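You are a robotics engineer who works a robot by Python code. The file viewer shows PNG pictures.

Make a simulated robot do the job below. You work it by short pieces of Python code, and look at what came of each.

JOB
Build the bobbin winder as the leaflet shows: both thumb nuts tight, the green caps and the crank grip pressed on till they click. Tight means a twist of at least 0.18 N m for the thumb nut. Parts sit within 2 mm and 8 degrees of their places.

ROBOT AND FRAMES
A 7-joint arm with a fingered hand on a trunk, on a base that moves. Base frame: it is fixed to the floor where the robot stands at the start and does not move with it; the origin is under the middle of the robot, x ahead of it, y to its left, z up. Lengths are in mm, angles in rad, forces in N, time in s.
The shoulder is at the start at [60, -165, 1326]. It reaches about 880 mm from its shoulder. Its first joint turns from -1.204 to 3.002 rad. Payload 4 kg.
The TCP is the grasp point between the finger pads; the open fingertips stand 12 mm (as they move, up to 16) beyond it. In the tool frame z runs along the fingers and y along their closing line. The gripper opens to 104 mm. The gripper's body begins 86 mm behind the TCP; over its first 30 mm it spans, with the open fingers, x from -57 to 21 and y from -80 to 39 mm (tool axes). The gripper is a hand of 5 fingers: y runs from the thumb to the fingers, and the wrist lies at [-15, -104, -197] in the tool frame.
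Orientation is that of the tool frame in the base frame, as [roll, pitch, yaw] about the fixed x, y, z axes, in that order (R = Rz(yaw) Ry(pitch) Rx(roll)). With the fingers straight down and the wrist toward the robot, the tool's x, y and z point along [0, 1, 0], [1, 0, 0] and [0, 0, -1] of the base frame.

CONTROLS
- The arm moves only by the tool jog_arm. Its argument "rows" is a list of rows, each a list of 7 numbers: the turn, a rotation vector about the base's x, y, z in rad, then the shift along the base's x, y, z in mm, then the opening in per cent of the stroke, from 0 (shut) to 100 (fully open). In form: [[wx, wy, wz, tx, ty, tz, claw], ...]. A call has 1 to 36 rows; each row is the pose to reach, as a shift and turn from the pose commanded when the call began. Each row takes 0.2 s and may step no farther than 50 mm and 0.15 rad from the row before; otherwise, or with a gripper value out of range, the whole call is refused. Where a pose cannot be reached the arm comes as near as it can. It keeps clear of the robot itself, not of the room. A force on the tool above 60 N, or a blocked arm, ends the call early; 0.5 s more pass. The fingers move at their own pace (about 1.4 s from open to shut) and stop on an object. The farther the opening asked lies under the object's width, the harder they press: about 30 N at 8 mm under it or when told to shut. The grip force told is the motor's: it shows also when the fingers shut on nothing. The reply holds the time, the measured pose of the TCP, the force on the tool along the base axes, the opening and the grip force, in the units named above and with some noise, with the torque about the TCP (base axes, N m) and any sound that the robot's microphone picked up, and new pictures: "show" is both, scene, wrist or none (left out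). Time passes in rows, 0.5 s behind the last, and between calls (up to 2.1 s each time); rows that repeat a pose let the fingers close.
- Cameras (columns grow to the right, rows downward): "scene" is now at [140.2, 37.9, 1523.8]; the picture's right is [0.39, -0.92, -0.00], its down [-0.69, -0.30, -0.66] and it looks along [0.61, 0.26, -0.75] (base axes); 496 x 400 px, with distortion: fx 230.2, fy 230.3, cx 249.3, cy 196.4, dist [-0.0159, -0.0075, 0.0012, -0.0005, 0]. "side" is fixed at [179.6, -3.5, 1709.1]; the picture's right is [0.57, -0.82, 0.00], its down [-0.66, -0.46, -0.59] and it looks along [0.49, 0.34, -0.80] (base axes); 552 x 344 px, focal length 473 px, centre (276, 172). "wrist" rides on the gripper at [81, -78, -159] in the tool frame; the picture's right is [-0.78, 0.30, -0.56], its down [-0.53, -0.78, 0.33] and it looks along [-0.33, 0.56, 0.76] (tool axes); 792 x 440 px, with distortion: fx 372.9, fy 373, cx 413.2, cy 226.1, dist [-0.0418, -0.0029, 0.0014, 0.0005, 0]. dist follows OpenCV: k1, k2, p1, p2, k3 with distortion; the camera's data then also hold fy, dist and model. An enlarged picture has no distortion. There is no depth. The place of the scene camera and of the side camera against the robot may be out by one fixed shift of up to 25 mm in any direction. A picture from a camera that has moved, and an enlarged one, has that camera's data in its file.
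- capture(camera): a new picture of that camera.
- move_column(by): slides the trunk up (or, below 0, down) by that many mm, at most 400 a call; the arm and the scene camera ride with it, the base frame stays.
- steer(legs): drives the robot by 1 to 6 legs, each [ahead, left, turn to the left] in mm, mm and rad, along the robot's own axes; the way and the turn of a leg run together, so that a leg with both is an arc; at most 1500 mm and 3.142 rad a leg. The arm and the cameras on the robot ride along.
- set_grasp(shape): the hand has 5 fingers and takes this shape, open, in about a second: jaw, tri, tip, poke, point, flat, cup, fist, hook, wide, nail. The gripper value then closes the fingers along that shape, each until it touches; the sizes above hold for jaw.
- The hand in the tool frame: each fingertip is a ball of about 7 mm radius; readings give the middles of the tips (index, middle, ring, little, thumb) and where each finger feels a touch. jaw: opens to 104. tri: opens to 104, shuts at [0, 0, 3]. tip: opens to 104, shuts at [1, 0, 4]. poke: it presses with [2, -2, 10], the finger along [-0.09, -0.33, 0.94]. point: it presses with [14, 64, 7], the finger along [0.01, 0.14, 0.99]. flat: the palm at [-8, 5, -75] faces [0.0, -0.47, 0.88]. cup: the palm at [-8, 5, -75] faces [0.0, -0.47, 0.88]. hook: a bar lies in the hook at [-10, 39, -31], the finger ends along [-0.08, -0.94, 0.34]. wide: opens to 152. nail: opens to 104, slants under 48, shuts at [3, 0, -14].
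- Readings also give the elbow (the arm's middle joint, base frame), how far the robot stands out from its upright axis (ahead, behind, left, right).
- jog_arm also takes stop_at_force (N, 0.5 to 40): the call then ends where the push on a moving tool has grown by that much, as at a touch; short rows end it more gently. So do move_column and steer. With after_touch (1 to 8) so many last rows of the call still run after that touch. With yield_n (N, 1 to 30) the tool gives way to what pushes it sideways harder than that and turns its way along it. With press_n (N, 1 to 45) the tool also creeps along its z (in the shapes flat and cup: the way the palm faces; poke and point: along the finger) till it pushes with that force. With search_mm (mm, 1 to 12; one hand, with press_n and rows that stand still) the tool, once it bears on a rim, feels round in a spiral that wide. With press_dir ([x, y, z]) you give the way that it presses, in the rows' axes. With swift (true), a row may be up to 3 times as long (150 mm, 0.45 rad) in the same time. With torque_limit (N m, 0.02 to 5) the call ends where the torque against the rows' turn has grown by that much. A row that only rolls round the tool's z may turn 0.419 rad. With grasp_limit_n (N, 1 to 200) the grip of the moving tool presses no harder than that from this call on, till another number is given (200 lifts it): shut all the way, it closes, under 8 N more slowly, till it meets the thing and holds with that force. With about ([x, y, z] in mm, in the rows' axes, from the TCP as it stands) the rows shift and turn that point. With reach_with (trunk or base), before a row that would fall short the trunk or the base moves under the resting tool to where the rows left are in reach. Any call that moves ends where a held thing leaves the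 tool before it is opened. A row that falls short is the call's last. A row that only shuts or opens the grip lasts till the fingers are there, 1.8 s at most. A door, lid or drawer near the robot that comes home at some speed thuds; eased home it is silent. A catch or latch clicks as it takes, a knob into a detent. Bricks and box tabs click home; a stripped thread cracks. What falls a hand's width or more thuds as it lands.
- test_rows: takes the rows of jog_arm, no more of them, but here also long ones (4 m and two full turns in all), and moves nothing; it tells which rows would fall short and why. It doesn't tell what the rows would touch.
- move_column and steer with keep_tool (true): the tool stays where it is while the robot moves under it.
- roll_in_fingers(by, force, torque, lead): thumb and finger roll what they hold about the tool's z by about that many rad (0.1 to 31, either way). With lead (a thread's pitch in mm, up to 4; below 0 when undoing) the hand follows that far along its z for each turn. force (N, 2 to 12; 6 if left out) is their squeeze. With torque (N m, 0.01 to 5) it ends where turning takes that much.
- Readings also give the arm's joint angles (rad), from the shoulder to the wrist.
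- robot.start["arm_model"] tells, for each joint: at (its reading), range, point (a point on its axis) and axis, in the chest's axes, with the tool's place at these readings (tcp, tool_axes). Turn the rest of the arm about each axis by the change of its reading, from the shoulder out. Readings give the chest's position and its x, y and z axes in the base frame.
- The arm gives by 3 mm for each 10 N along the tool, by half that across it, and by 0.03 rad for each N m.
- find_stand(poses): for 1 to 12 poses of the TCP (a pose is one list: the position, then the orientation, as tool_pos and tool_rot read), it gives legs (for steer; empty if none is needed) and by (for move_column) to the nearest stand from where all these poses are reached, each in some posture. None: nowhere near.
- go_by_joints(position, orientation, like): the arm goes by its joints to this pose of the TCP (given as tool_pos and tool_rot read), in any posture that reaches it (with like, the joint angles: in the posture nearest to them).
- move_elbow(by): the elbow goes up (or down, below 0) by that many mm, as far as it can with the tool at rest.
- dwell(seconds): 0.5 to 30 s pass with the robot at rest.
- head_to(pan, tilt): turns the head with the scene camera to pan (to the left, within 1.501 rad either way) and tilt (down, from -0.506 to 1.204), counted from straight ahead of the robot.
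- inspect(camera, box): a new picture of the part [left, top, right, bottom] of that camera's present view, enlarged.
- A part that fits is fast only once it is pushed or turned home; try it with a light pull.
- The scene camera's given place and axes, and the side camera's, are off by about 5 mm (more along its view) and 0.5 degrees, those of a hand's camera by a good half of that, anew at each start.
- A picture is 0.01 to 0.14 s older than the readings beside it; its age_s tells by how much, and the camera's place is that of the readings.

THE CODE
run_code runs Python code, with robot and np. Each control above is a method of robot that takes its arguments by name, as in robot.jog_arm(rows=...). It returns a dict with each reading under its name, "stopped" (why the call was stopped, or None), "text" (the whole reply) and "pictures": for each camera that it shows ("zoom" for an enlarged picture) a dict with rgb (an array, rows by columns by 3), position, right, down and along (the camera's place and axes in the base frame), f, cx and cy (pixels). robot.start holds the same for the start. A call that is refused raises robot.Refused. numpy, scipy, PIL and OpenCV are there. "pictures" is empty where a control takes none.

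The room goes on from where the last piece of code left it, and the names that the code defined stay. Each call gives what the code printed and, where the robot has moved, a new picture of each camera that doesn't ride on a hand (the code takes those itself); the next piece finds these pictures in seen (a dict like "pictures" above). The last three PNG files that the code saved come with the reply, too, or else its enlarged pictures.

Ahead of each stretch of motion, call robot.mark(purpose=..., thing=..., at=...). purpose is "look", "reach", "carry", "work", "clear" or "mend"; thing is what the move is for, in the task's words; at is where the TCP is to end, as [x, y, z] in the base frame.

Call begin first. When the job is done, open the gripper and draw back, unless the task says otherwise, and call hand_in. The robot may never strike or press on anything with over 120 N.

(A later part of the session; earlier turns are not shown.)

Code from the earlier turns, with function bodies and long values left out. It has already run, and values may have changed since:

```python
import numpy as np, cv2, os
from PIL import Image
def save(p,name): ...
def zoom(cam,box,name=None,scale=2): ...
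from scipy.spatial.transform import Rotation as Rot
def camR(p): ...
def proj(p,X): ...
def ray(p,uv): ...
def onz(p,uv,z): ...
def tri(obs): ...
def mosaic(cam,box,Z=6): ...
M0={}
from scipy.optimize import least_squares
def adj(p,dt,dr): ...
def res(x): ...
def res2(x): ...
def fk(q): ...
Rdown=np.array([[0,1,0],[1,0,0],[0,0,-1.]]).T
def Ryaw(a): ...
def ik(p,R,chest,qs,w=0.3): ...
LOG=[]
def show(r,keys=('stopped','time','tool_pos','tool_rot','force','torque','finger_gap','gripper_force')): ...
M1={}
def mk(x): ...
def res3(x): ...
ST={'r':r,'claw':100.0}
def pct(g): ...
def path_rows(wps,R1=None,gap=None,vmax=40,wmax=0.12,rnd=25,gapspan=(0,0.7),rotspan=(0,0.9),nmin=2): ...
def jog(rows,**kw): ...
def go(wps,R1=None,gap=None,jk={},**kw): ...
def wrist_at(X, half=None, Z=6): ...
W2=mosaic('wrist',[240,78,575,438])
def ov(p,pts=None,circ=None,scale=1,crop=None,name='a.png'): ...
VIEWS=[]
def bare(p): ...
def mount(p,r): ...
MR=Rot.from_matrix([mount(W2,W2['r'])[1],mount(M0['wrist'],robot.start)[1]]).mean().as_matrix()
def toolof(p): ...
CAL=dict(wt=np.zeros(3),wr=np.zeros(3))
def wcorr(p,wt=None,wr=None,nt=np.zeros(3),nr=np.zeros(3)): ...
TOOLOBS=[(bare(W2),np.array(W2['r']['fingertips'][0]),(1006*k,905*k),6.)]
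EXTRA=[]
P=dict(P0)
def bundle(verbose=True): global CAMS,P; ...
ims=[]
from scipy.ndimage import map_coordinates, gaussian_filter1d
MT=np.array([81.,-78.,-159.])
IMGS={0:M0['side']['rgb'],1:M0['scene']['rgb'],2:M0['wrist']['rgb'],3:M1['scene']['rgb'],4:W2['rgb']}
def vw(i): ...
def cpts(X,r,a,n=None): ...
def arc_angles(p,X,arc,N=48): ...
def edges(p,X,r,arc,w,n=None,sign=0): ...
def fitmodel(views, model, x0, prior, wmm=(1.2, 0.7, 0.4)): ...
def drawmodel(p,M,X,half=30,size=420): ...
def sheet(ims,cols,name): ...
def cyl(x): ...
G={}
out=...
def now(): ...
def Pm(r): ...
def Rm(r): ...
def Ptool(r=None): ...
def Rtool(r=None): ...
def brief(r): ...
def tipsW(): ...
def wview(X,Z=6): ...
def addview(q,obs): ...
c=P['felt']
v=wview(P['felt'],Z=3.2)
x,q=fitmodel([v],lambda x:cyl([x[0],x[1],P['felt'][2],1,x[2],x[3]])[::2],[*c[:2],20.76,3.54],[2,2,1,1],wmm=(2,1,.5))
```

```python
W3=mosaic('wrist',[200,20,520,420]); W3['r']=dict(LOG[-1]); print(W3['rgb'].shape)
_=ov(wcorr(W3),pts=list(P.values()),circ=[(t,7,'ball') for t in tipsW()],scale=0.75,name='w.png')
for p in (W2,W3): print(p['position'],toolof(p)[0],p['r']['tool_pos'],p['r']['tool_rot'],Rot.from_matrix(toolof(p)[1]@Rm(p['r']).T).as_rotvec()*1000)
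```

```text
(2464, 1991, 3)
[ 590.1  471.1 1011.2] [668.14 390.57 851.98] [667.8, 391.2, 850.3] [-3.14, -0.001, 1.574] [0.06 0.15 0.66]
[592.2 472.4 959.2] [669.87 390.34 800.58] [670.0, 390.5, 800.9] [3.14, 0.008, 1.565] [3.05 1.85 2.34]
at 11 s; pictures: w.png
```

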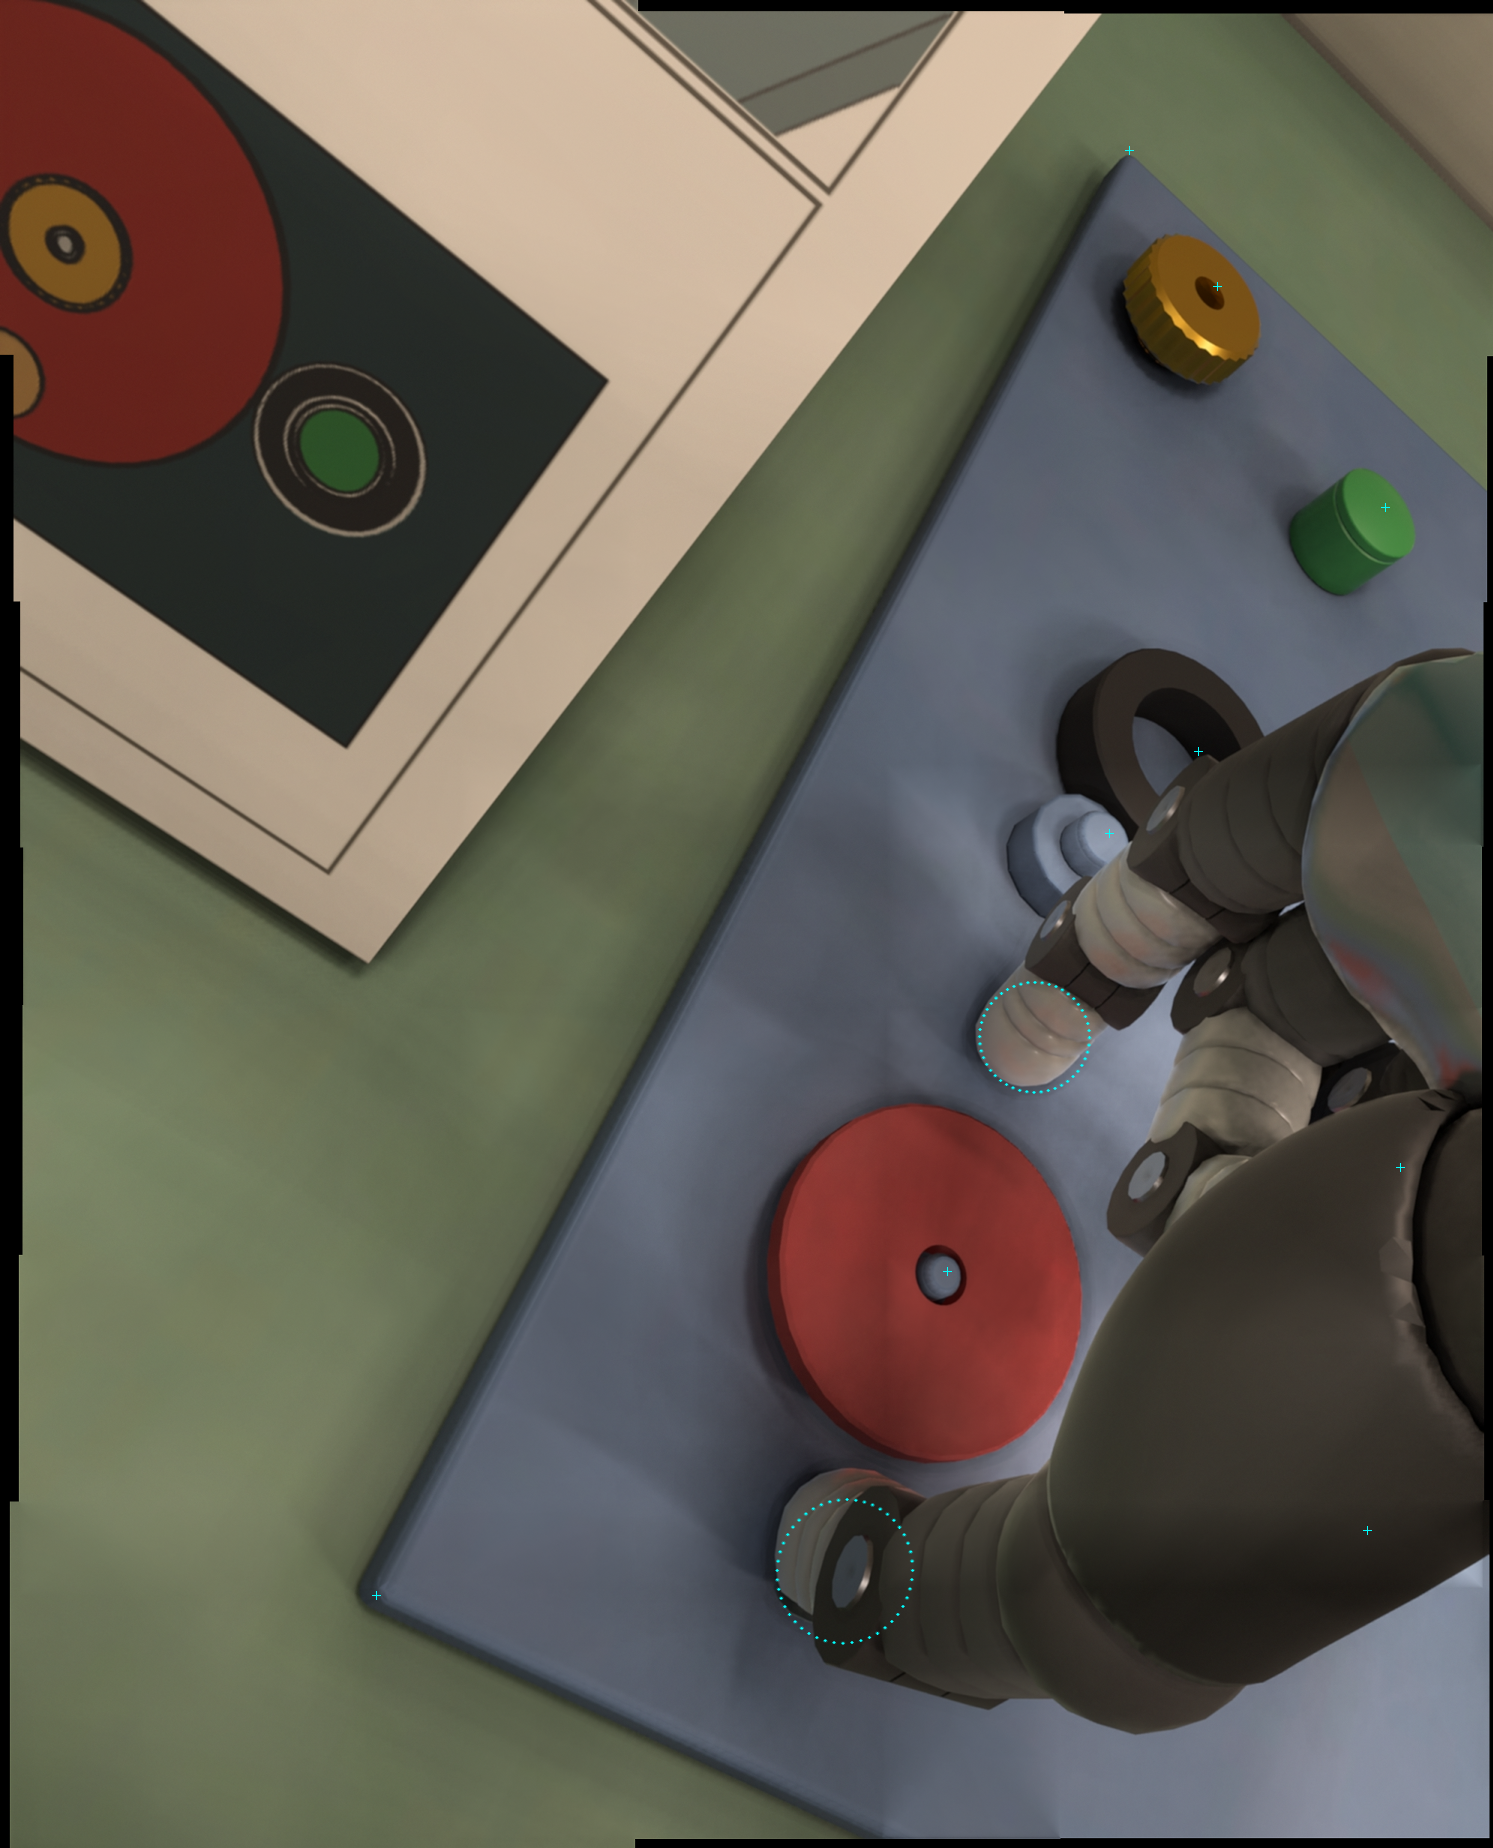

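View /workdir/runs/start0/w.png

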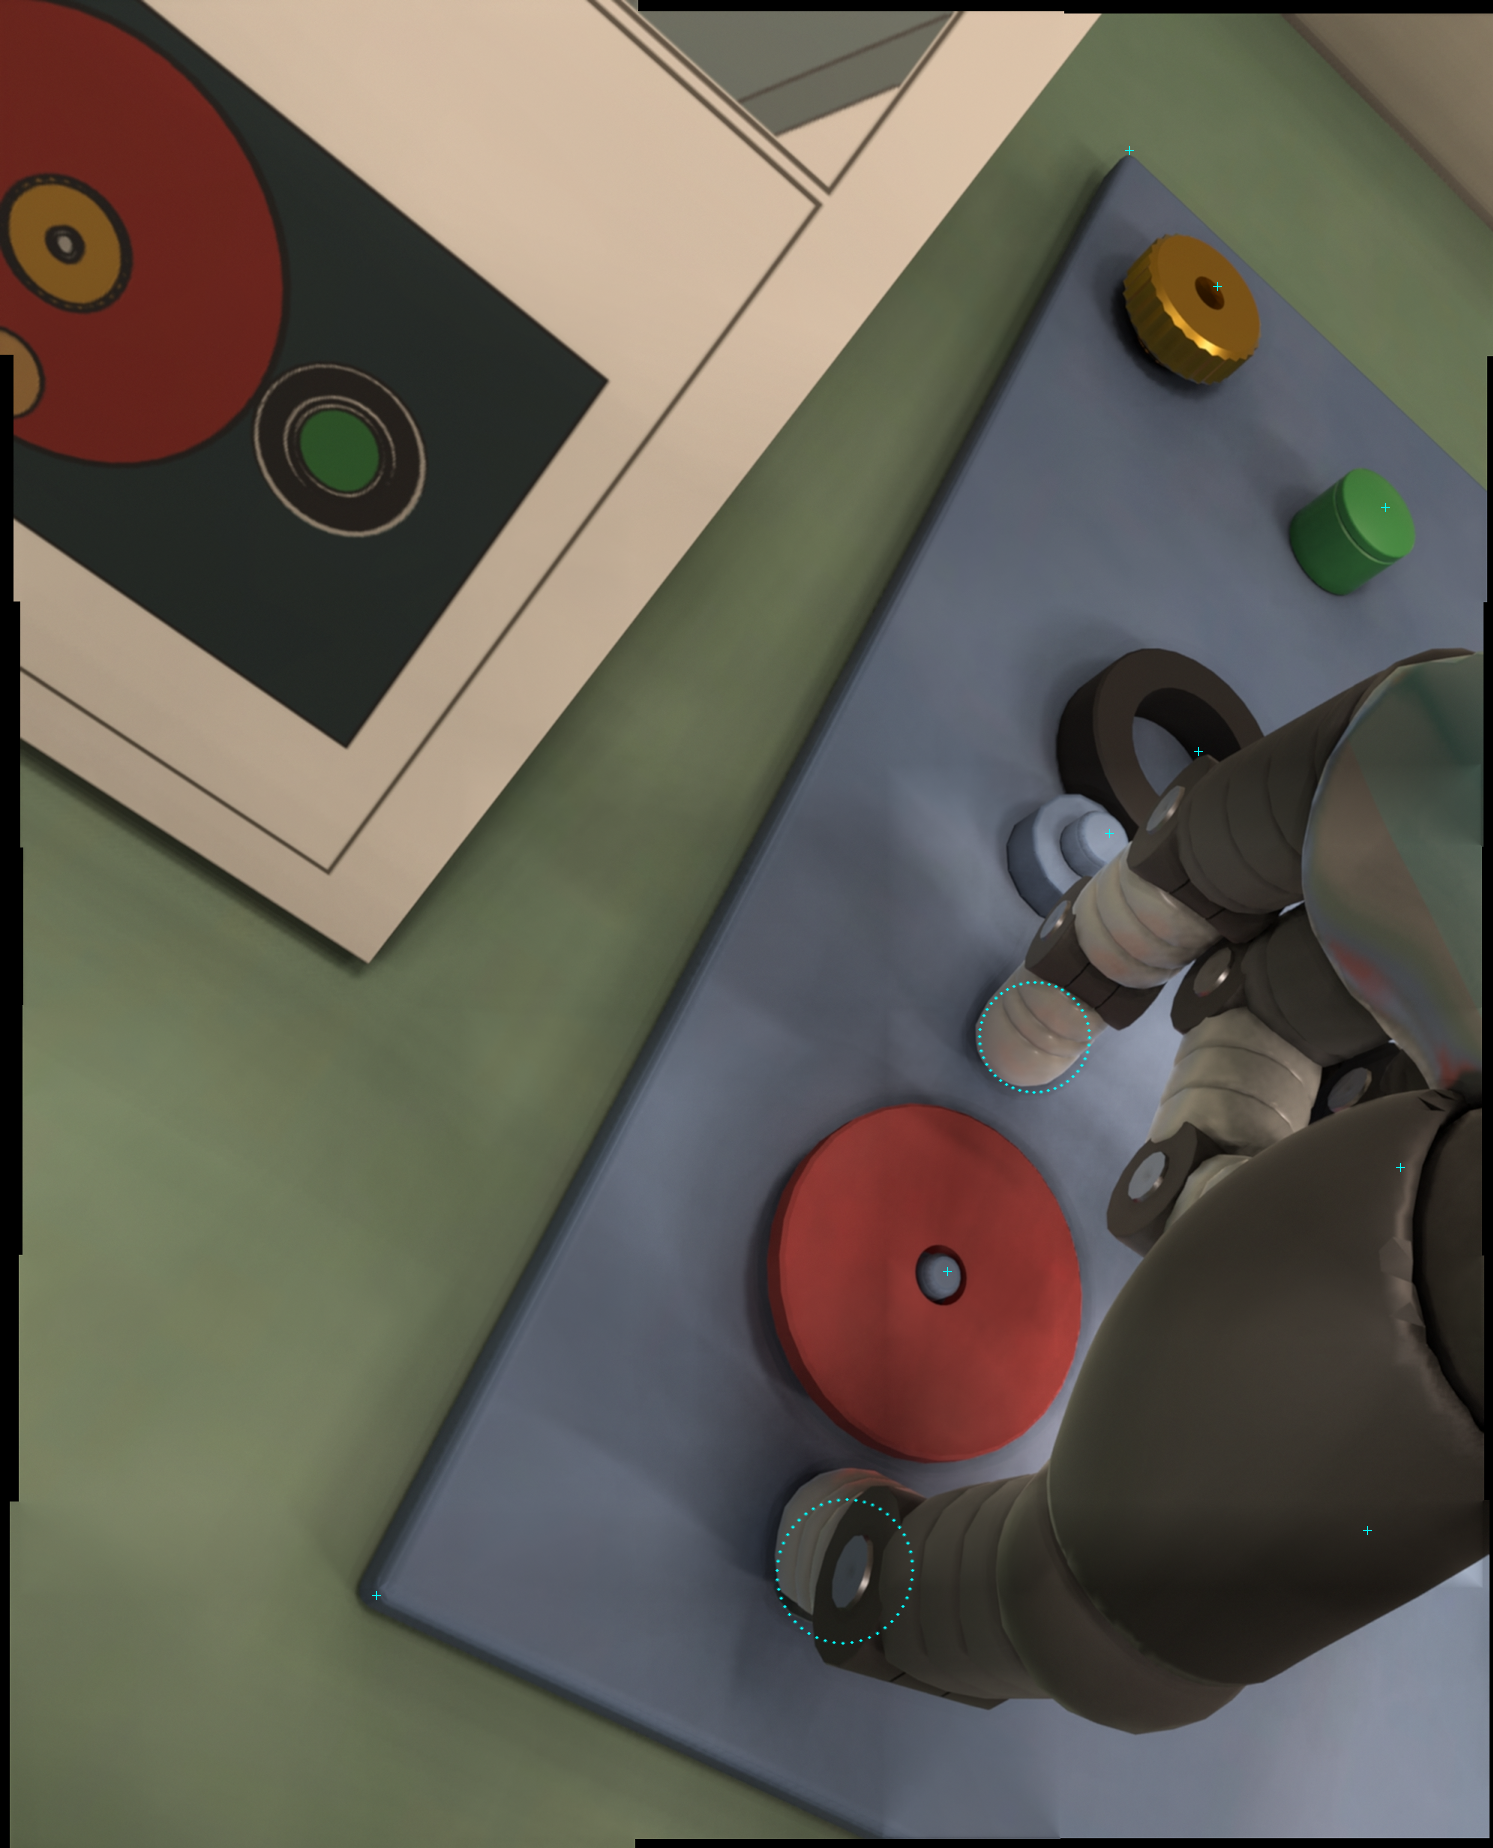

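```python
k2=2070/1871; k3=1/0.75
pairs=dict(nut1=((1038,208),(1210,292)),ped=((884,809),(1103,840)),l1=((101,960),(369,963)),l2=((314,419),(609,381)),l3=((74,755),(346,748)),l4=((59,874),(328,873)),l5=((508,263),(821,205)),l6=((58,482),(339,450)))
def enccam(p,r):
    q=dict(p); R=Rm(r); q['position']=Pm(r)+R@MT; q['right'],q['down'],q['along']=(R@MR).T; return q
c3=wcorr(W3)
x,q=fitmodel([c3],lambda x:cyl([x[0],x[1],P['felt'][2],1,x[2],x[3]])[::2],[669.8,390.7,20.76,3.54],[2,2,.3,.2],wmm=(1,.5,.3)); print(x,q)
x2,q=fitmodel([wcorr(W2)],lambda x:cyl([x[0],x[1],P['felt'][2],1,x[2],x[3]])[::2],[670.8,389.6,20.76,3.54],[2,2,.3,.2],wmm=(1,.5,.3)); print(x2,q)
uf=proj(c3,[*x[:2],P['felt'][2]])[0]
pp={n:((np.array(a)+.5)*k2-.5,(np.array(b)+.5)*k3-.5) for n,(a,b) in pairs.items()}; pp['felt']=(np.array(VIEWS[4]['obs']['felt'][:2]),uf)
for lab,a,b in [('cam',wcorr(W2),wcorr(W3)),('enc',wcorr(enccam(W2,W2['r'])),wcorr(enccam(W3,W3['r'])))]:
    print(lab)
    for n,(u,v_) in pp.items():
        X,e=tri([(a,u),(b,v_)]); print('  ',n,X,round(e[0]*2,2),P.get(n))
for n in pp:
    if n[0]=='l': P[n]=tri([(wcorr(W2),pp[n][0]),(wcorr(W3),pp[n][1])])[0]; VIEWS[4]['obs'][n]=(*pp[n][0],1.2)
VIEWS.append(dict(kind='wrist',cam=bare(W3),obs={n:(*pp[n][1],1.2) for n in pp})); IMGS[5]=W3['rgb']
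VIEWS[2]['r']=robot.start; VIEWS[4]['r']=W2['r']; VIEWS[5]['r']=W3['r']
keep=[VIEWS[i]['cam'] for i in(2,4,5)]; Pk=dict(P)
for i in (2,4,5): VIEWS[i]['cam']=enccam(VIEWS[i]['cam'],VIEWS[i]['r'])
print('ENC'); bundle(verbose=['felt'])
for i,c in zip((2,4,5),keep): VIEWS[i]['cam']=c
print('CAM'); bundle(verbose=['felt'])
```

```text
[669.99 390.24  20.39   3.51] 0.8888888888888888
[670.83 389.57  20.72   3.54] 0.9583333333333334
cam
   nut1 [866.14 402.63 790.98] 0.1 [857.09 404.81 798.33]
   ped [747.18 384.94 787.3 ] 0.43 [741.53 388.23 795.34]
   l1 [676.96 461.64 774.69] 0.3 None
   l2 [714.21 474.94 834.98] 0.4 None
   l3 [689.84 476.36 790.74] 0.23 None
   l4 [681.46 470.69 779.74] 0.22 None
   l5 [726.51 468.21 857.31] 0.41 None
   l6 [703.56 491.97 815.45] 0.26 None
   felt [673.23 387.07 789.03] 0.21 [670.81 389.6  795.68]
enc
   nut1 [851.15 406.39 801.  ] 0.64 [857.09 404.81 798.33]
   ped [738.07 390.1  798.08] 0.59 [741.53 388.23 795.34]
   l1 [670.61 462.61 789.42] 0.62 None
   l2 [707.98 475.08 841.75] 0.76 None
   l3 [683.68 476.32 802.06] 0.67 None
   l4 [675.22 470.99 793.1 ] 0.62 None
   l5 [720.1  468.69 862.54] 0.7 None
   l6 [697.7  491.19 823.49] 0.75 None
   felt [668.18 392.43 800.12] 0.06 [670.81 389.6  795.68]
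ENC
cost 45.7 n 171 wt [-1.98 -0.66 -1.27] +- [0.92 1.15 1.55] wr [-1.33  4.66 -2.09] +- [1.4  1.43 1.38]
  felt [670.35 390.   794.79] +- [1.15 0.93 1.59]
  view 4 wrist noise [ 0.15 -0.33  0.08] [-0.12 -0.34 -0.12] {}
  view 5 wrist noise [-0.17  0.28 -0.1 ] [-0.12  0.16  0.31] {}
CAM
cost 53.5 n 171 wt [-1.83 -0.12 -1.4 ] +- [0.92 1.14 1.55] wr [0.3  5.52 0.97] +- [1.45 1.4  1.38]
  felt [670.86 389.3  794.3 ] +- [1.14 0.92 1.61]
  view 4 wrist noise [-0.06 -0.09 -0.65] [ 0.57  0.5  -0.13] {}
  view 5 wrist noise [0.06 0.11 0.39] [-0.39 -0.37  0.01] {}
at 11 s; pictures: none, as the robot has not moved
```

```python
cl=ST['claw']
rows=[[0,0,0,1.5*min(1,-z/5),-1.0*min(1,-z/5),z,cl] for z in (-2.5,-5,-6.2,-7.2,-8.2,-9.2,-10.2,-11.2,-12.2,-13)]
r=jog(rows,stop_at_force=2.5)
v=wview(P['felt'],Z=3.2)
def feltm(x): return [(x[:3],20.72,'far'),(x[:3],3.53,'all')]
x,q=fitmodel([v],feltm,[*P['felt']],[2,2,2],wmm=(2,1,.5,.3)); print(x,q,'in tool',Rtool().T@(x-Ptool()))
ov(v,circ=[(t,7,'ball') for t in tipsW()]+[(x,20.72),(x,3.53)],scale=1.5,name='a.png');
```

```text
t=11.8 P=[670.3  391.93 802.05] (enc [ 1.9  -1.33 -0.95]) yaw=-0.22 tilt=[ 0.08 -0.39] F=[0.1, 0.5, 1.5] T=[-0.02, -0.02, 0.04] gap=53.8 gf=0.0 tips=[0.0, 33.1, 4.0],[0.0, -35.2, 2.7] q=[0.33, 0.279, -0.965, 1.604, -0.124, -1.21, 1.035] chestz=1326.1
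   >> touch: [[3.5, 35.9, 11.5], -, -, -, -]
   >> stopped in row 3: the force on the tool changed by as much as was asked; the commanded pose now lies on the row's line, as far along as the tool got
[670.07 390.81 795.09] 1.0 in tool [-1.08 -0.23  6.97]
at 12 s; pictures: scene, side, a.png
```

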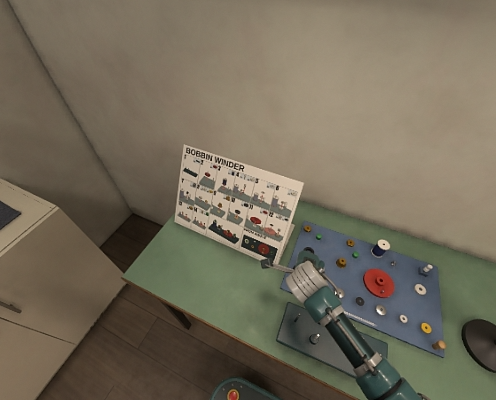

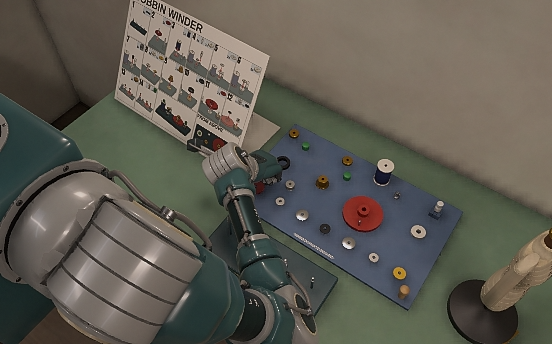

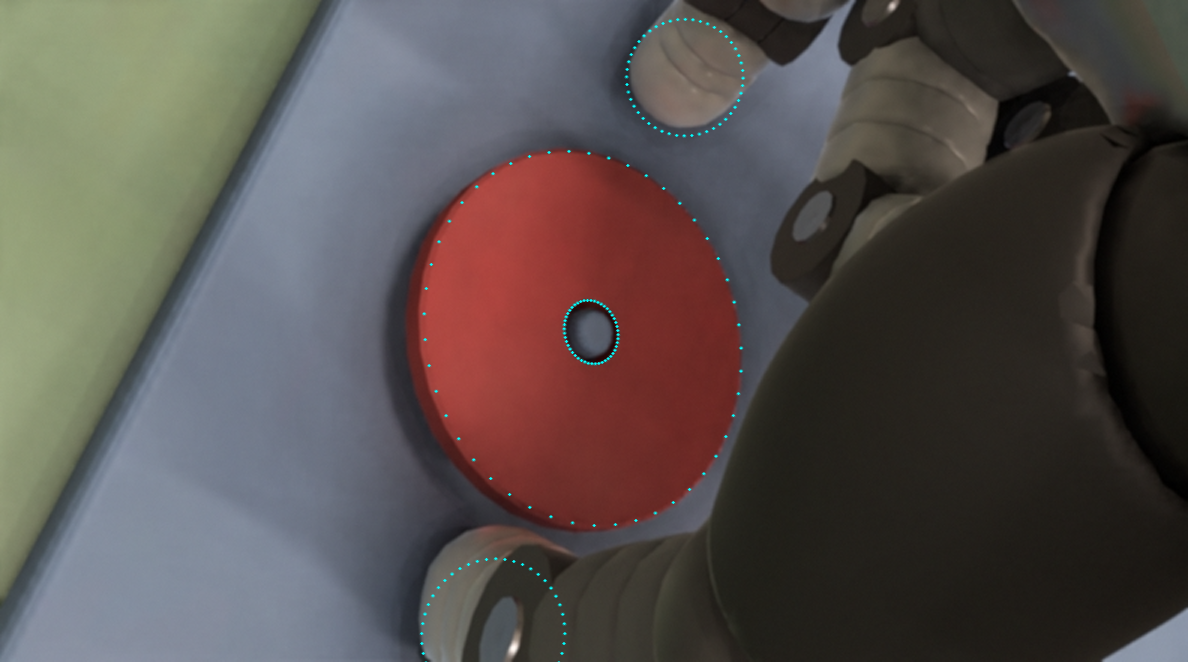

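```python
def fuse(p,r):
    # mean of the picture's pose and the pose from the tool reading
    e=enccam(p,r); Pa,Ra=toolof(p); Pb,Rb=Pm(r),Rm(r)
    Pt=(Pa+Pb)/2; Rt=Rot.from_matrix([Ra,Rb]).mean().as_matrix()
    q=dict(p); q['position']=Pt+Rt@MT; q['right'],q['down'],q['along']=(Rt@MR).T; return q
for i in (2,4,5): VIEWS[i]['cam']=bare(fuse(VIEWS[i]['cam'],VIEWS[i]['r']))
vt=v; VIEWS.append(dict(kind='wrist',cam=bare(fuse(v['raw'],ST['r'])),obs={'felt':(*proj(v,x)[0],0.5)},r=ST['r'])); IMGS[6]=v['rgb']
RANGE=[(6,'felt',np.linalg.norm(x-v['position'])/20.72),(4,'felt',np.linalg.norm(np.r_[x2[:2],795.68]-wcorr(W2,np.array([-2.06,-.39,-1.04]),np.array([-1.8,5.93,0])/1000)['position'])/20.72)]
print(RANGE)
TOUCH=[(6,np.array([0,33.1,11.2]),'felt',-11.7)]
def bundle(verbose=True):
    global P,CAMS
    nm=[n for n in P if sum(n in v['obs'] for v in VIEWS)>=1]
    nv=len(VIEWS)
    def cams_of(x):
        out=[]
        for i,v in enumerate(VIEWS):
            nz=x[27+6*i:33+6*i]
            if v['kind']=='side': c=adj(v['cam'],x[0:3]+x[18:21],x[3:6])
            elif v['kind']=='scene': c=adj(v['cam'],x[6:9]+x[18:21]+nz[:3],x[9:12]+nz[3:])
            else: c=wcorr(v['cam'],x[12:15],x[15:18],nz[:3],nz[3:])
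            out.append(c)
        return out
    def f(x):
        X=dict(zip(nm,x[27+6*nv:].reshape(-1,3))); r=[]; cs=cams_of(x)
        for v,c in zip(VIEWS,cs):
            ks=[n for n in v['obs'] if n in X]
            if not ks: continue
            o=np.array([v['obs'][n] for n in ks])
            r.append(((proj(c,[X[n] for n in ks])-o[:,:2])/o[:,2:3]).ravel())
        for i,(Rc,s_,a) in enumerate([(camR(VIEWS[0]['cam']),(4,4,14),.007),(camR(VIEWS[1]['cam']),(4,4,14),.007),(MR.T,(2.2,2.2,9),.004)]):
            r+= [Rc@x[6*i:6*i+3]/s_,x[6*i+3:6*i+6]/a]
        r+=[x[18:21]/12,x[21:27]]
        for i,v in enumerate(VIEWS):
            nz=x[27+6*i:33+6*i]; st,sr=(0.55,0.0015) if v['kind']=='wrist' else (0.8,0.0015)
            r+=[nz[:3]/st,nz[3:]/sr]
        for cam,tp,uv,sg in TOOLOBS:
            c=wcorr(cam,x[12:15],x[15:18]); r.append((proj(c,c['tool'][0]+c['tool'][1]@tp)[0]-uv)/sg)
        for i,tp,n,dz in TOUCH:
            Pt,Rt=cs[i]['tool']; r.append([((Pt+Rt@tp)[2]-(X[n][2]+dz))/0.4])
        if len(RANGE)>1:
            a=[np.linalg.norm(X[n]-cs[i]['position'])/q for i,n,q in RANGE]; r.append((np.array(a)-np.mean(a))/0.04)
        zc=[X[k][2] for k in('cNL','cFL','cFR','cNR')]; r.append((np.array(zc)-np.mean(zc))/0.4)
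        r.append([(X['nut1'][2]-X['nut2'][2])/.2,(X['cap1'][2]-X['cap2'][2])/.2,(X['w1'][2]-X['w2'][2])/.1,(X['d1'][2]-X['d2'][2])/.2])
        for e in EXTRA: r.append(np.atleast_1d(e(X)))
        r.append(np.concatenate([(X[n]-P[n])/30 for n in nm]))
        return np.concatenate(r)
    x0=np.r_[CAL.get('x',np.zeros(27)),np.concatenate([v.get('nz',np.zeros(6)) for v in VIEWS]),np.concatenate([P[n] for n in nm])]
    s=least_squares(f,x0,x_scale='jac',loss='soft_l1',f_scale=2.0,max_nfev=40)
    x=s.x; CAL.update(x=x[:27].copy(),wt=x[12:15].copy(),wr=x[15:18].copy())
    for i,v in enumerate(VIEWS): v['nz']=x[27+6*i:33+6*i].copy()
    cov=np.linalg.pinv(s.jac.T@s.jac,rcond=1e-15); sd=np.sqrt(np.diag(cov))
    for n,X in zip(nm,x[27+6*nv:].reshape(-1,3)): P[n]=X.copy()
    CAMS=cams_of(x)
    if verbose:
        print('cost',round(s.cost,1),'n',len(s.fun)-len(x)-3*len(nm),'wt',x[12:15],'(cam axes',MR.T@x[12:15],') +-',sd[12:15],'wr',x[15:18]*1000,'+-',sd[15:18]*1000)
        for n,e in zip(nm,sd[27+6*nv:].reshape(-1,3)):
            if verbose is True or n in verbose: print(' ',n,P[n],'+-',e)
        for i,(v,c) in enumerate(zip(VIEWS,CAMS)):
            bad={n:(proj(c,P[n])[0]-o[:2]).round(1) for n,o in v['obs'].items() if n in P and np.linalg.norm(proj(c,P[n])[0]-o[:2])>3*o[2]}
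            if bad or (v['kind']=='wrist' and i>=nv-3): print('  view',i,v['kind'],'noise',x[27+6*i:30+6*i],x[30+6*i:33+6*i]*1000,bad)
bundle()
print('felt radius',np.linalg.norm(P['felt']-CAMS[6]['position'])/RANGE[0][2])
Pt,Rt=CAMS[6]['tool']; print('felt in tool',Rt.T@(P['felt']-Pt))
tw=[Pt+Rt@np.array(ST['r']['fingertips'][i]) for i in (0,4)]
ov(vw(6),circ=[(t,7,'ball') for t in tw],scale=1.5,name='a.png')
V=[vw(i) for i in (0,3,4,5)]
pm=lambda x:[([x[0],x[1],x[2]],x[3],[(60,120),(180,300)]),([x[0],x[1],x[4]],x[3],'near')]
xp,q=fitmodel(V,pm,[*P['ped'][:2],P['ped'][2]-4.5,8.2,P['ped'][2]-12],[1,1,2,1,2]); print('ped',xp,q)
sheet([drawmodel(p,pm(xp),xp[:3],15,400) for p in V],4,'b.png')
```

```text
[(6, 'felt', np.float64(9.714861779819925)), (4, 'felt', np.float64(11.80120887637926))]
cost 40.7 n 176 wt [ 1.43 -5.28 -8.75] (cam axes [  2.22   0.43 -10.07] ) +- [0.82 0.89 0.83] wr [-0.06  5.31 -0.82] +- [1.9  1.7  1.74]
  A [536.06 364.81 870.52] +- [0.99 0.8  1.03]
  B [510.96 307.89 859.65] +- [0.98 0.77 0.82]
  C [530.76 219.71 848.13] +- [0.99 0.78 0.82]
  D [530.52 155.7  846.28] +- [1.02 0.81 0.82]
  sock [561.77 301.63 816.01] +- [0.96 0.77 0.81]
  felt [665.72 393.26 801.93] +- [0.84 0.75 0.57]
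  w1 [664.64 323.16 801.82] +- [0.9  0.76 0.72]
  d1 [663.74 263.08 802.24] +- [0.91 0.78 0.7 ]
  black [662.73 203.16 800.26] +- [0.95 0.79 0.72]
  d2 [661.38 143.07 802.25] +- [1.   0.83 0.72]
  w2 [660.58  83.1  801.79] +- [1.04 0.85 0.72]
  yellow [659.67  23.07 800.68] +- [1.09 0.91 0.8 ]
  big [773.33  31.87 797.51] +- [1.14 0.94 0.86]
  wheel [745.02 153.79 814.51] +- [1.05 0.84 0.86]
  crank [712.38 146.77 816.44] +- [1.04 0.83 0.85]
  spool [856.84 163.33 846.96] +- [1.13 0.89 0.91]
  hub [766.47 272.23 810.87] +- [1.02 0.81 0.85]
  nut1 [852.03 408.63 804.3 ] +- [1.03 0.83 0.79]
  nut2 [852.99 254.96 804.34] +- [1.08 0.86 0.81]
  cap1 [835.67 362.86 804.43] +- [1.18 0.89 1.02]
  cap2 [813.99 233.53 804.43] +- [1.25 0.9  1.02]
  bobbin [716.23 330.09 803.18] +- [1.03 0.81 1.08]
  tyre [761.31 381.92 800.77] +- [1.19 0.87 1.26]
  spring [831.36 112.11 804.59] +- [1.46 0.97 1.32]
  guide [840.07  20.59 834.07] +- [1.47 1.05 1.26]
  grip [620.55   0.06 827.04] +- [1.28 1.02 1.41]
  cNL [611.67 433.38 788.31] +- [0.97 0.88 0.98]
  cFL [892.03 429.15 788.62] +- [1.33 0.97 1.01]
  cFR [883.79 -30.04 788.72] +- [1.57 1.15 1.01]
  cNR [605.24 -25.74 788.54] +- [1.24 1.05 1.  ]
  ped [736.27 391.87 801.63] +- [0.9  0.78 0.7 ]
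  l1 [668.69 465.69 789.42] +- [1.25 0.81 2.28]
  l2 [705.11 478.59 846.86] +- [1.2  0.82 1.19]
  l3 [681.16 479.9  804.76] +- [1.25 0.82 1.88]
  l4 [673.   474.42 794.32] +- [1.26 0.82 2.17]
  l5 [717.19 472.12 868.31] +- [1.19 0.81 0.99]
  l6 [694.56 495.   828.3 ] +- [1.23 0.85 1.46]
  view 4 wrist noise [ 0.23 -0.08 -0.56] [ 0.69 -0.12 -0.01] {}
  view 5 wrist noise [-0.02  0.29  0.18] [-0.36  0.03  0.17] {}
  view 6 wrist noise [-0.31 -0.33 -0.11] [0.   0.05 0.02] {}
felt radius 20.712785849380015
felt in tool [ 2.3  -5.23 -0.49]
ped [735.88 392.15 797.71   8.86 790.83] 0.8677248677248677
at 12 s; pictures: a.png, b.png
```

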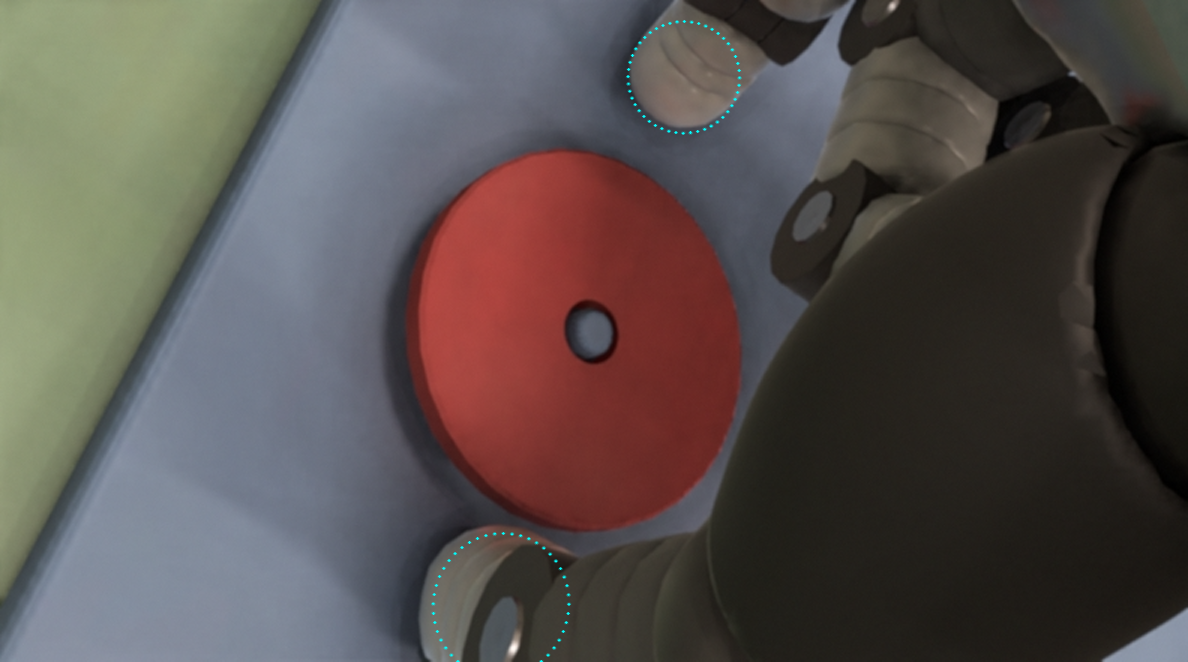

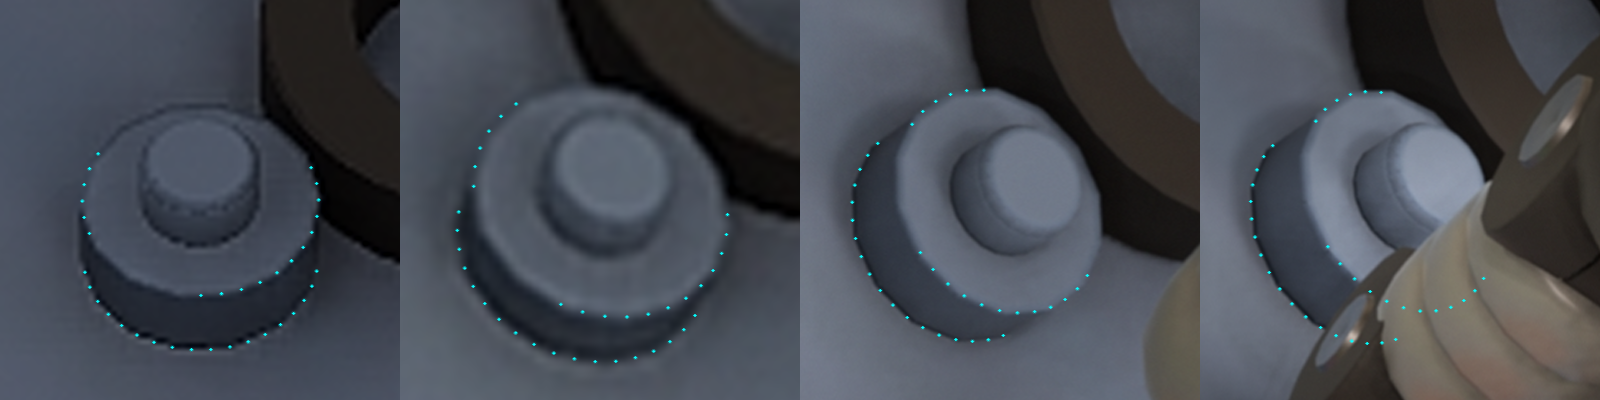

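```python
def now():
    p=robot.capture(camera='wrist')['pictures']['wrist']; p=fuse(p,ST['r']); ST['pic']=p; ST['meas']=toolof(p); return ST['meas']
def blend(a,b,g):
    return a[0]+g*(b[0]-a[0]), Rot.from_rotvec(g*Rot.from_matrix(b[1]@a[1].T).as_rotvec()).as_matrix()@a[1]
def brief(r,pred=None):
    ST['r']=r; LOG.append({k:v for k,v in r.items() if k!='pictures'}); m=now()
    dev=None if pred is None else m[0]-pred[0]
    ST['pose']=m if pred is None or r['stopped'] or np.linalg.norm(dev)>3 else blend(pred,m,0.5)
    Pt,Rt=ST['pose']; LOG[-1]['pose']=(Pt,Rt)
    known=('time','tool_pos','tool_rot','force:','torque:','finger_gap','gripper_force','shape','fingertips','joint angles','elbow','trunk travel','robot x','stands out','chest','head pan','joints allow')
    z=Rt[:,2]; yaw=np.degrees(np.arctan2(Rt[1,1],Rt[0,1]))
    print(f"t={r['time']} P={Pt} dev={dev} yaw={yaw:.2f} tilt={np.degrees(z[:2])} F={r['force']} T={r['torque']} gap={r['finger_gap']} gf={r['gripper_force']} tips={r['fingertips'][0]},{r['fingertips'][4]} q={np.round(r['joint angles'],2)} cz={r['chest position'][2]}")
    for l in r['text'].split('\n'):
        if not l.startswith(known): print('   >>',l)
    return r
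def jog(rows,**kw):
    rows=[[float(a) for a in q] for q in rows]
    Pt,Rt=ST['pose']; last=rows[-1]
    pred=(Pt+np.array(last[3:6]),Rot.from_rotvec(last[:3]).as_matrix()@Rt)
    if any(k in kw for k in('press_n','yield_n','about')): pred=None
    r=robot.jog_arm(rows=rows,**kw); ST['claw']=last[6]; return brief(r,pred)
def setpose(p):
    Pt,Rt=ST['pose']; q=dict(p); q['position']=Pt+Rt@MT; q['right'],q['down'],q['along']=(Rt@MR).T; return q
def wview(X,Z=6):
    b=wcorr(setpose(ST['pic'])); u=proj(b,X)[0]; w=792/Z; h=440/Z
    x0=int(np.clip(u[0]-w/2,0,792-w)); y0=int(np.clip(u[1]-h/2,0,440-h))
    p=setpose(robot.inspect(camera='wrist',box=[x0,y0,x0+int(w),y0+int(h)])['pictures']['zoom'])
    q=wcorr(p); q['raw']=bare(p); return q
def wmosaic(Xs,mm=25):
    b=wcorr(setpose(ST['pic'])); Xs=np.atleast_2d(Xs); u=proj(b,Xs); m=(mm*b['f']/np.linalg.norm(Xs-b['position'],axis=1))[:,None]
    lo=np.maximum((u-m).min(0),0); hi=np.minimum((u+m).max(0),[791,439])
    c=(lo+hi)/2; hs=np.maximum((hi-lo)/2,[66,36.6])
    p=setpose(mosaic('wrist',[*np.maximum(c-hs,0),*(c+hs)])); q=wcorr(p); q['raw']=bare(p); return q
def totool(X): return Rtool().T@(np.array(X)-Ptool())
def toworld(x): return Ptool()+Rtool()@np.array(x)
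ST['pose']=CAMS[6]['tool']; now()
cl=ST['claw']
d=[-4.7,2.3,1.8]
rows=[[0,0,0,d[0]*.5,d[1]*.5,d[2],cl],[0,0,0,*d,cl],[0,0,0,*d,cl]]
r=jog(rows)
v=wmosaic([P['felt']],27)
x,q=fitmodel([v],feltm,[*P['felt']],[2,2,2],wmm=(2,1,.5,.3)); print(x,q,'in tool',totool(x))
ov(v,circ=[(t,7,'ball') for t in tipsW()]+[(x,20.72),(x,3.53)],scale=1,name='a.png');
```

```text
t=12.5 P=[666.96 392.73 802.68] dev=[ 1.43 -1.   -1.19] yaw=-0.29 tilt=[ 0.08 -0.44] F=[-0.4, 0.3, 0.0] T=[0.01, 0.02, -0.01] gap=54.1 gf=0.0 tips=[-0.2, 33.9, 3.6],[0.0, -35.2, 2.7] q=[ 0.32  0.28 -0.97  1.62 -0.13 -1.22  1.04] cz=1326.2
[665.13 394.57 802.08] 0.9027777777777778 in tool [ 1.83 -1.84  0.58]
at 13 s; pictures: scene, side, a.png
```

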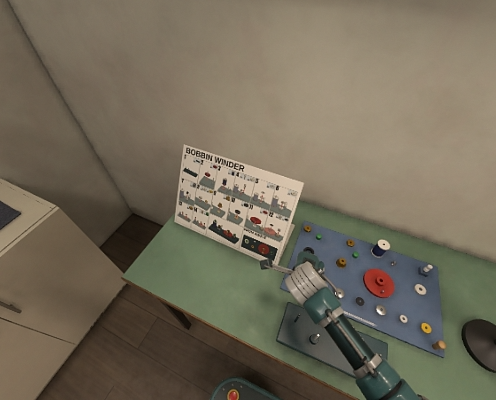

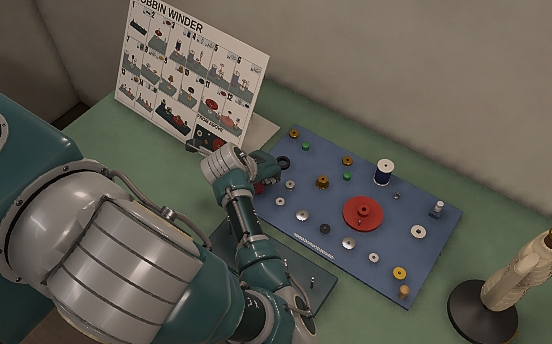

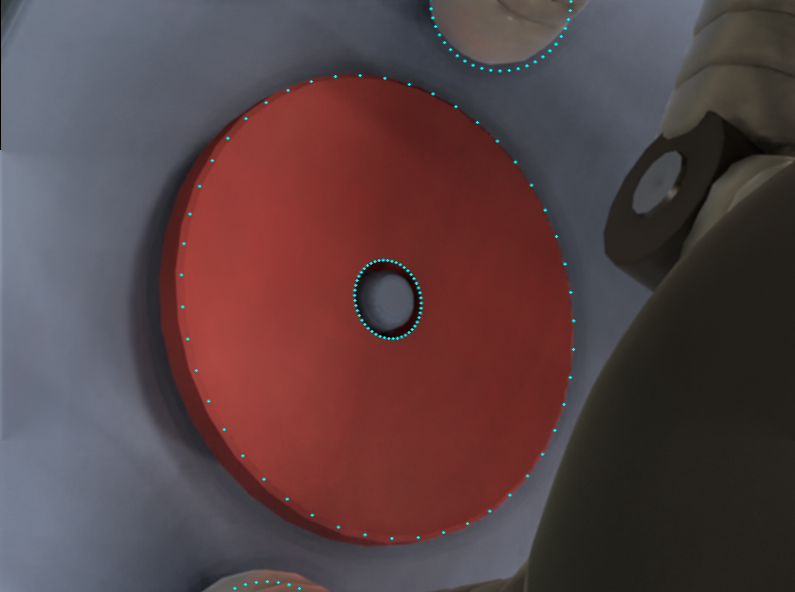

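```python
cl=ST['claw']; d=[-1.2,1.8,0.7]
rows=[[0,0,0,*d,cl],[0,0,0,*d,pct(48)],[0,0,0,*d,0]]
r=jog(rows,grasp_limit_n=7)
v=wmosaic([P['felt']],34)
def tiltm(x,spec):
    n=np.array([x[3],x[4],1.]); n/=np.linalg.norm(n)
    return [(np.array(x[:3])+dz*n,rr,arc,n) for dz,rr,arc in spec]
SPEC={'felt':[(0,20.72,'far'),(0,3.53,'all'),(-3.3,20.9,[(100,230)])]}
x,q=fitmodel([v],lambda x:tiltm(x,SPEC['felt']),[*toworld([0,-.5,1.3]),0,0],[2,2,2,.05,.05],wmm=(2,1,.5,.3)); print(x,np.degrees(x[3:]),q,'in tool',totool(x[:3]))
sheet([drawmodel(v,tiltm(x,SPEC['felt']),x[:3],36,800)],1,'a.png')
```

```text
t=14.0 P=[666.04 394.18 803.21] dev=[ 0.56 -0.71 -0.34] yaw=-0.30 tilt=[ 0.05 -0.43] F=[-0.1, 0.2, 0.0] T=[0.01, 0.01, -0.01] gap=38.8 gf=6.4 tips=[-0.1, 25.2, 3.9],[-0.1, -25.9, 2.3] q=[ 0.32  0.28 -0.97  1.62 -0.13 -1.23  1.04] cz=1326.2
   >> mean force: [0.11, -0.05, 0.09]
   >> touch: [[-1.0, 20.9, 3.8], -, -, -, [-0.8, -19.5, 2.7]]
[664.98 394.27 803.84   0.02  -0.01] [ 0.86 -0.68] 0.8089887640449438 in tool [ 0.08 -1.06 -0.64]
at 14 s; pictures: scene, side, a.png
```

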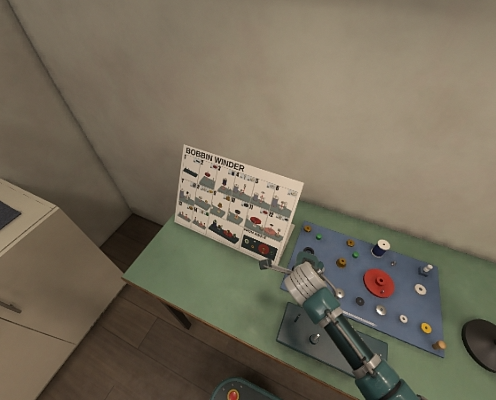

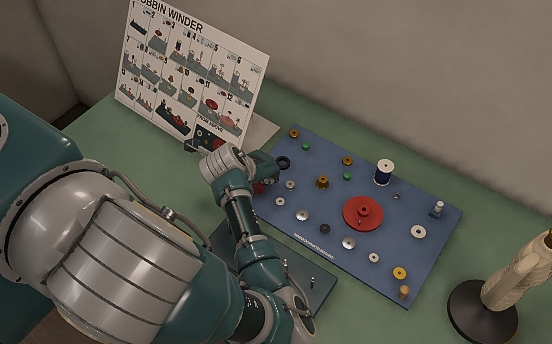

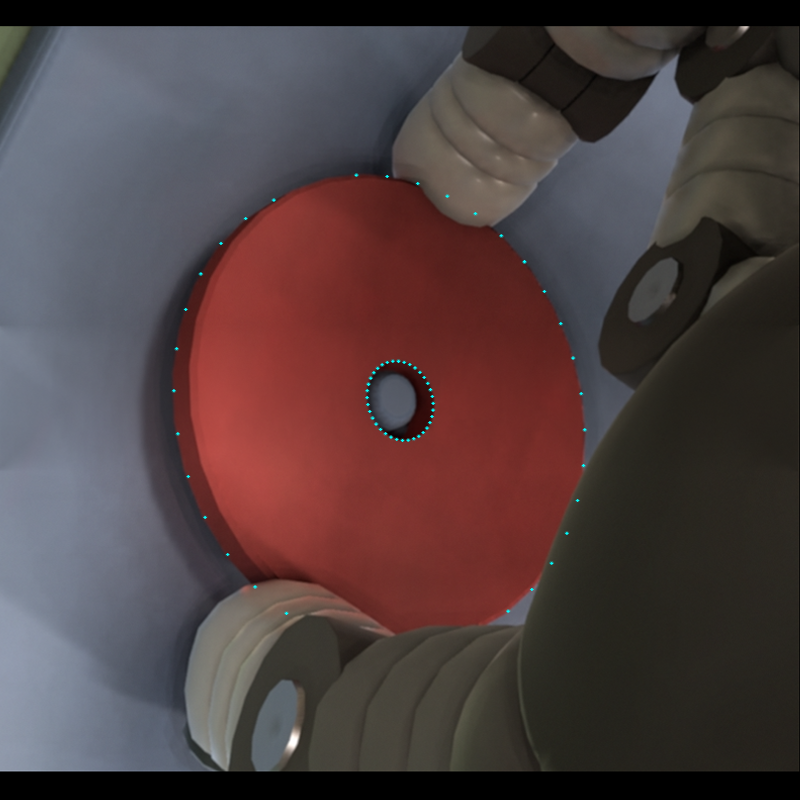

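```python
robot.mark(purpose='carry',thing='red felt disc onto the spool pin',at=[536,365,812])
p=Ptool(); A=P['A']
r=go([p+[0,0,45],[610,380,915],[A[0]+1,A[1],912]],Ryaw(0),vmax=32)
w=robot.capture(camera='wrist'); save(w['pictures']['wrist'],'c.png')
v=wmosaic([toworld([0,0,0]),P['A'],P['A']-[0,0,75]],30); print(v['rgb'].shape)
x,q=fitmodel([v],lambda x:tiltm(x,SPEC['felt']),[*toworld([0,-1,-.5]),0,0],[2,2,2,.05,.05],wmm=(2,1,.5,.3)); print(x,np.degrees(x[3:]),q,'in tool',totool(x[:3]))
ov(v,pts=[P['A'],P['B'],P['sock']],circ=[(x[:3],20.72)],name='a.png');
```

```text
t=16.2 P=[577.5  372.86 914.22] dev=[40.44  8.05  2.22] yaw=0.23 tilt=[0.19 0.61] F=[0.4, 0.4, -0.2] T=[0.0, -0.02, -0.01] gap=16.9 gf=0.1 tips=[-0.6, 17.2, 3.5],[0.0, -16.0, 3.0] q=[ 0.22  0.41 -0.95  2.17 -0.13 -1.59  1.  ] cz=1325.8
   >> stopped in row 9: the held thing left the tool; the commanded pose is now the measured one
(1143, 1143, 3)
[577.89 369.61 910.04  -0.24  -0.16] [-13.81  -8.97] 0.6206896551724138 in tool [-3.3   0.36  4.15]
at 17 s; pictures: scene, side, c.png, a.png
```

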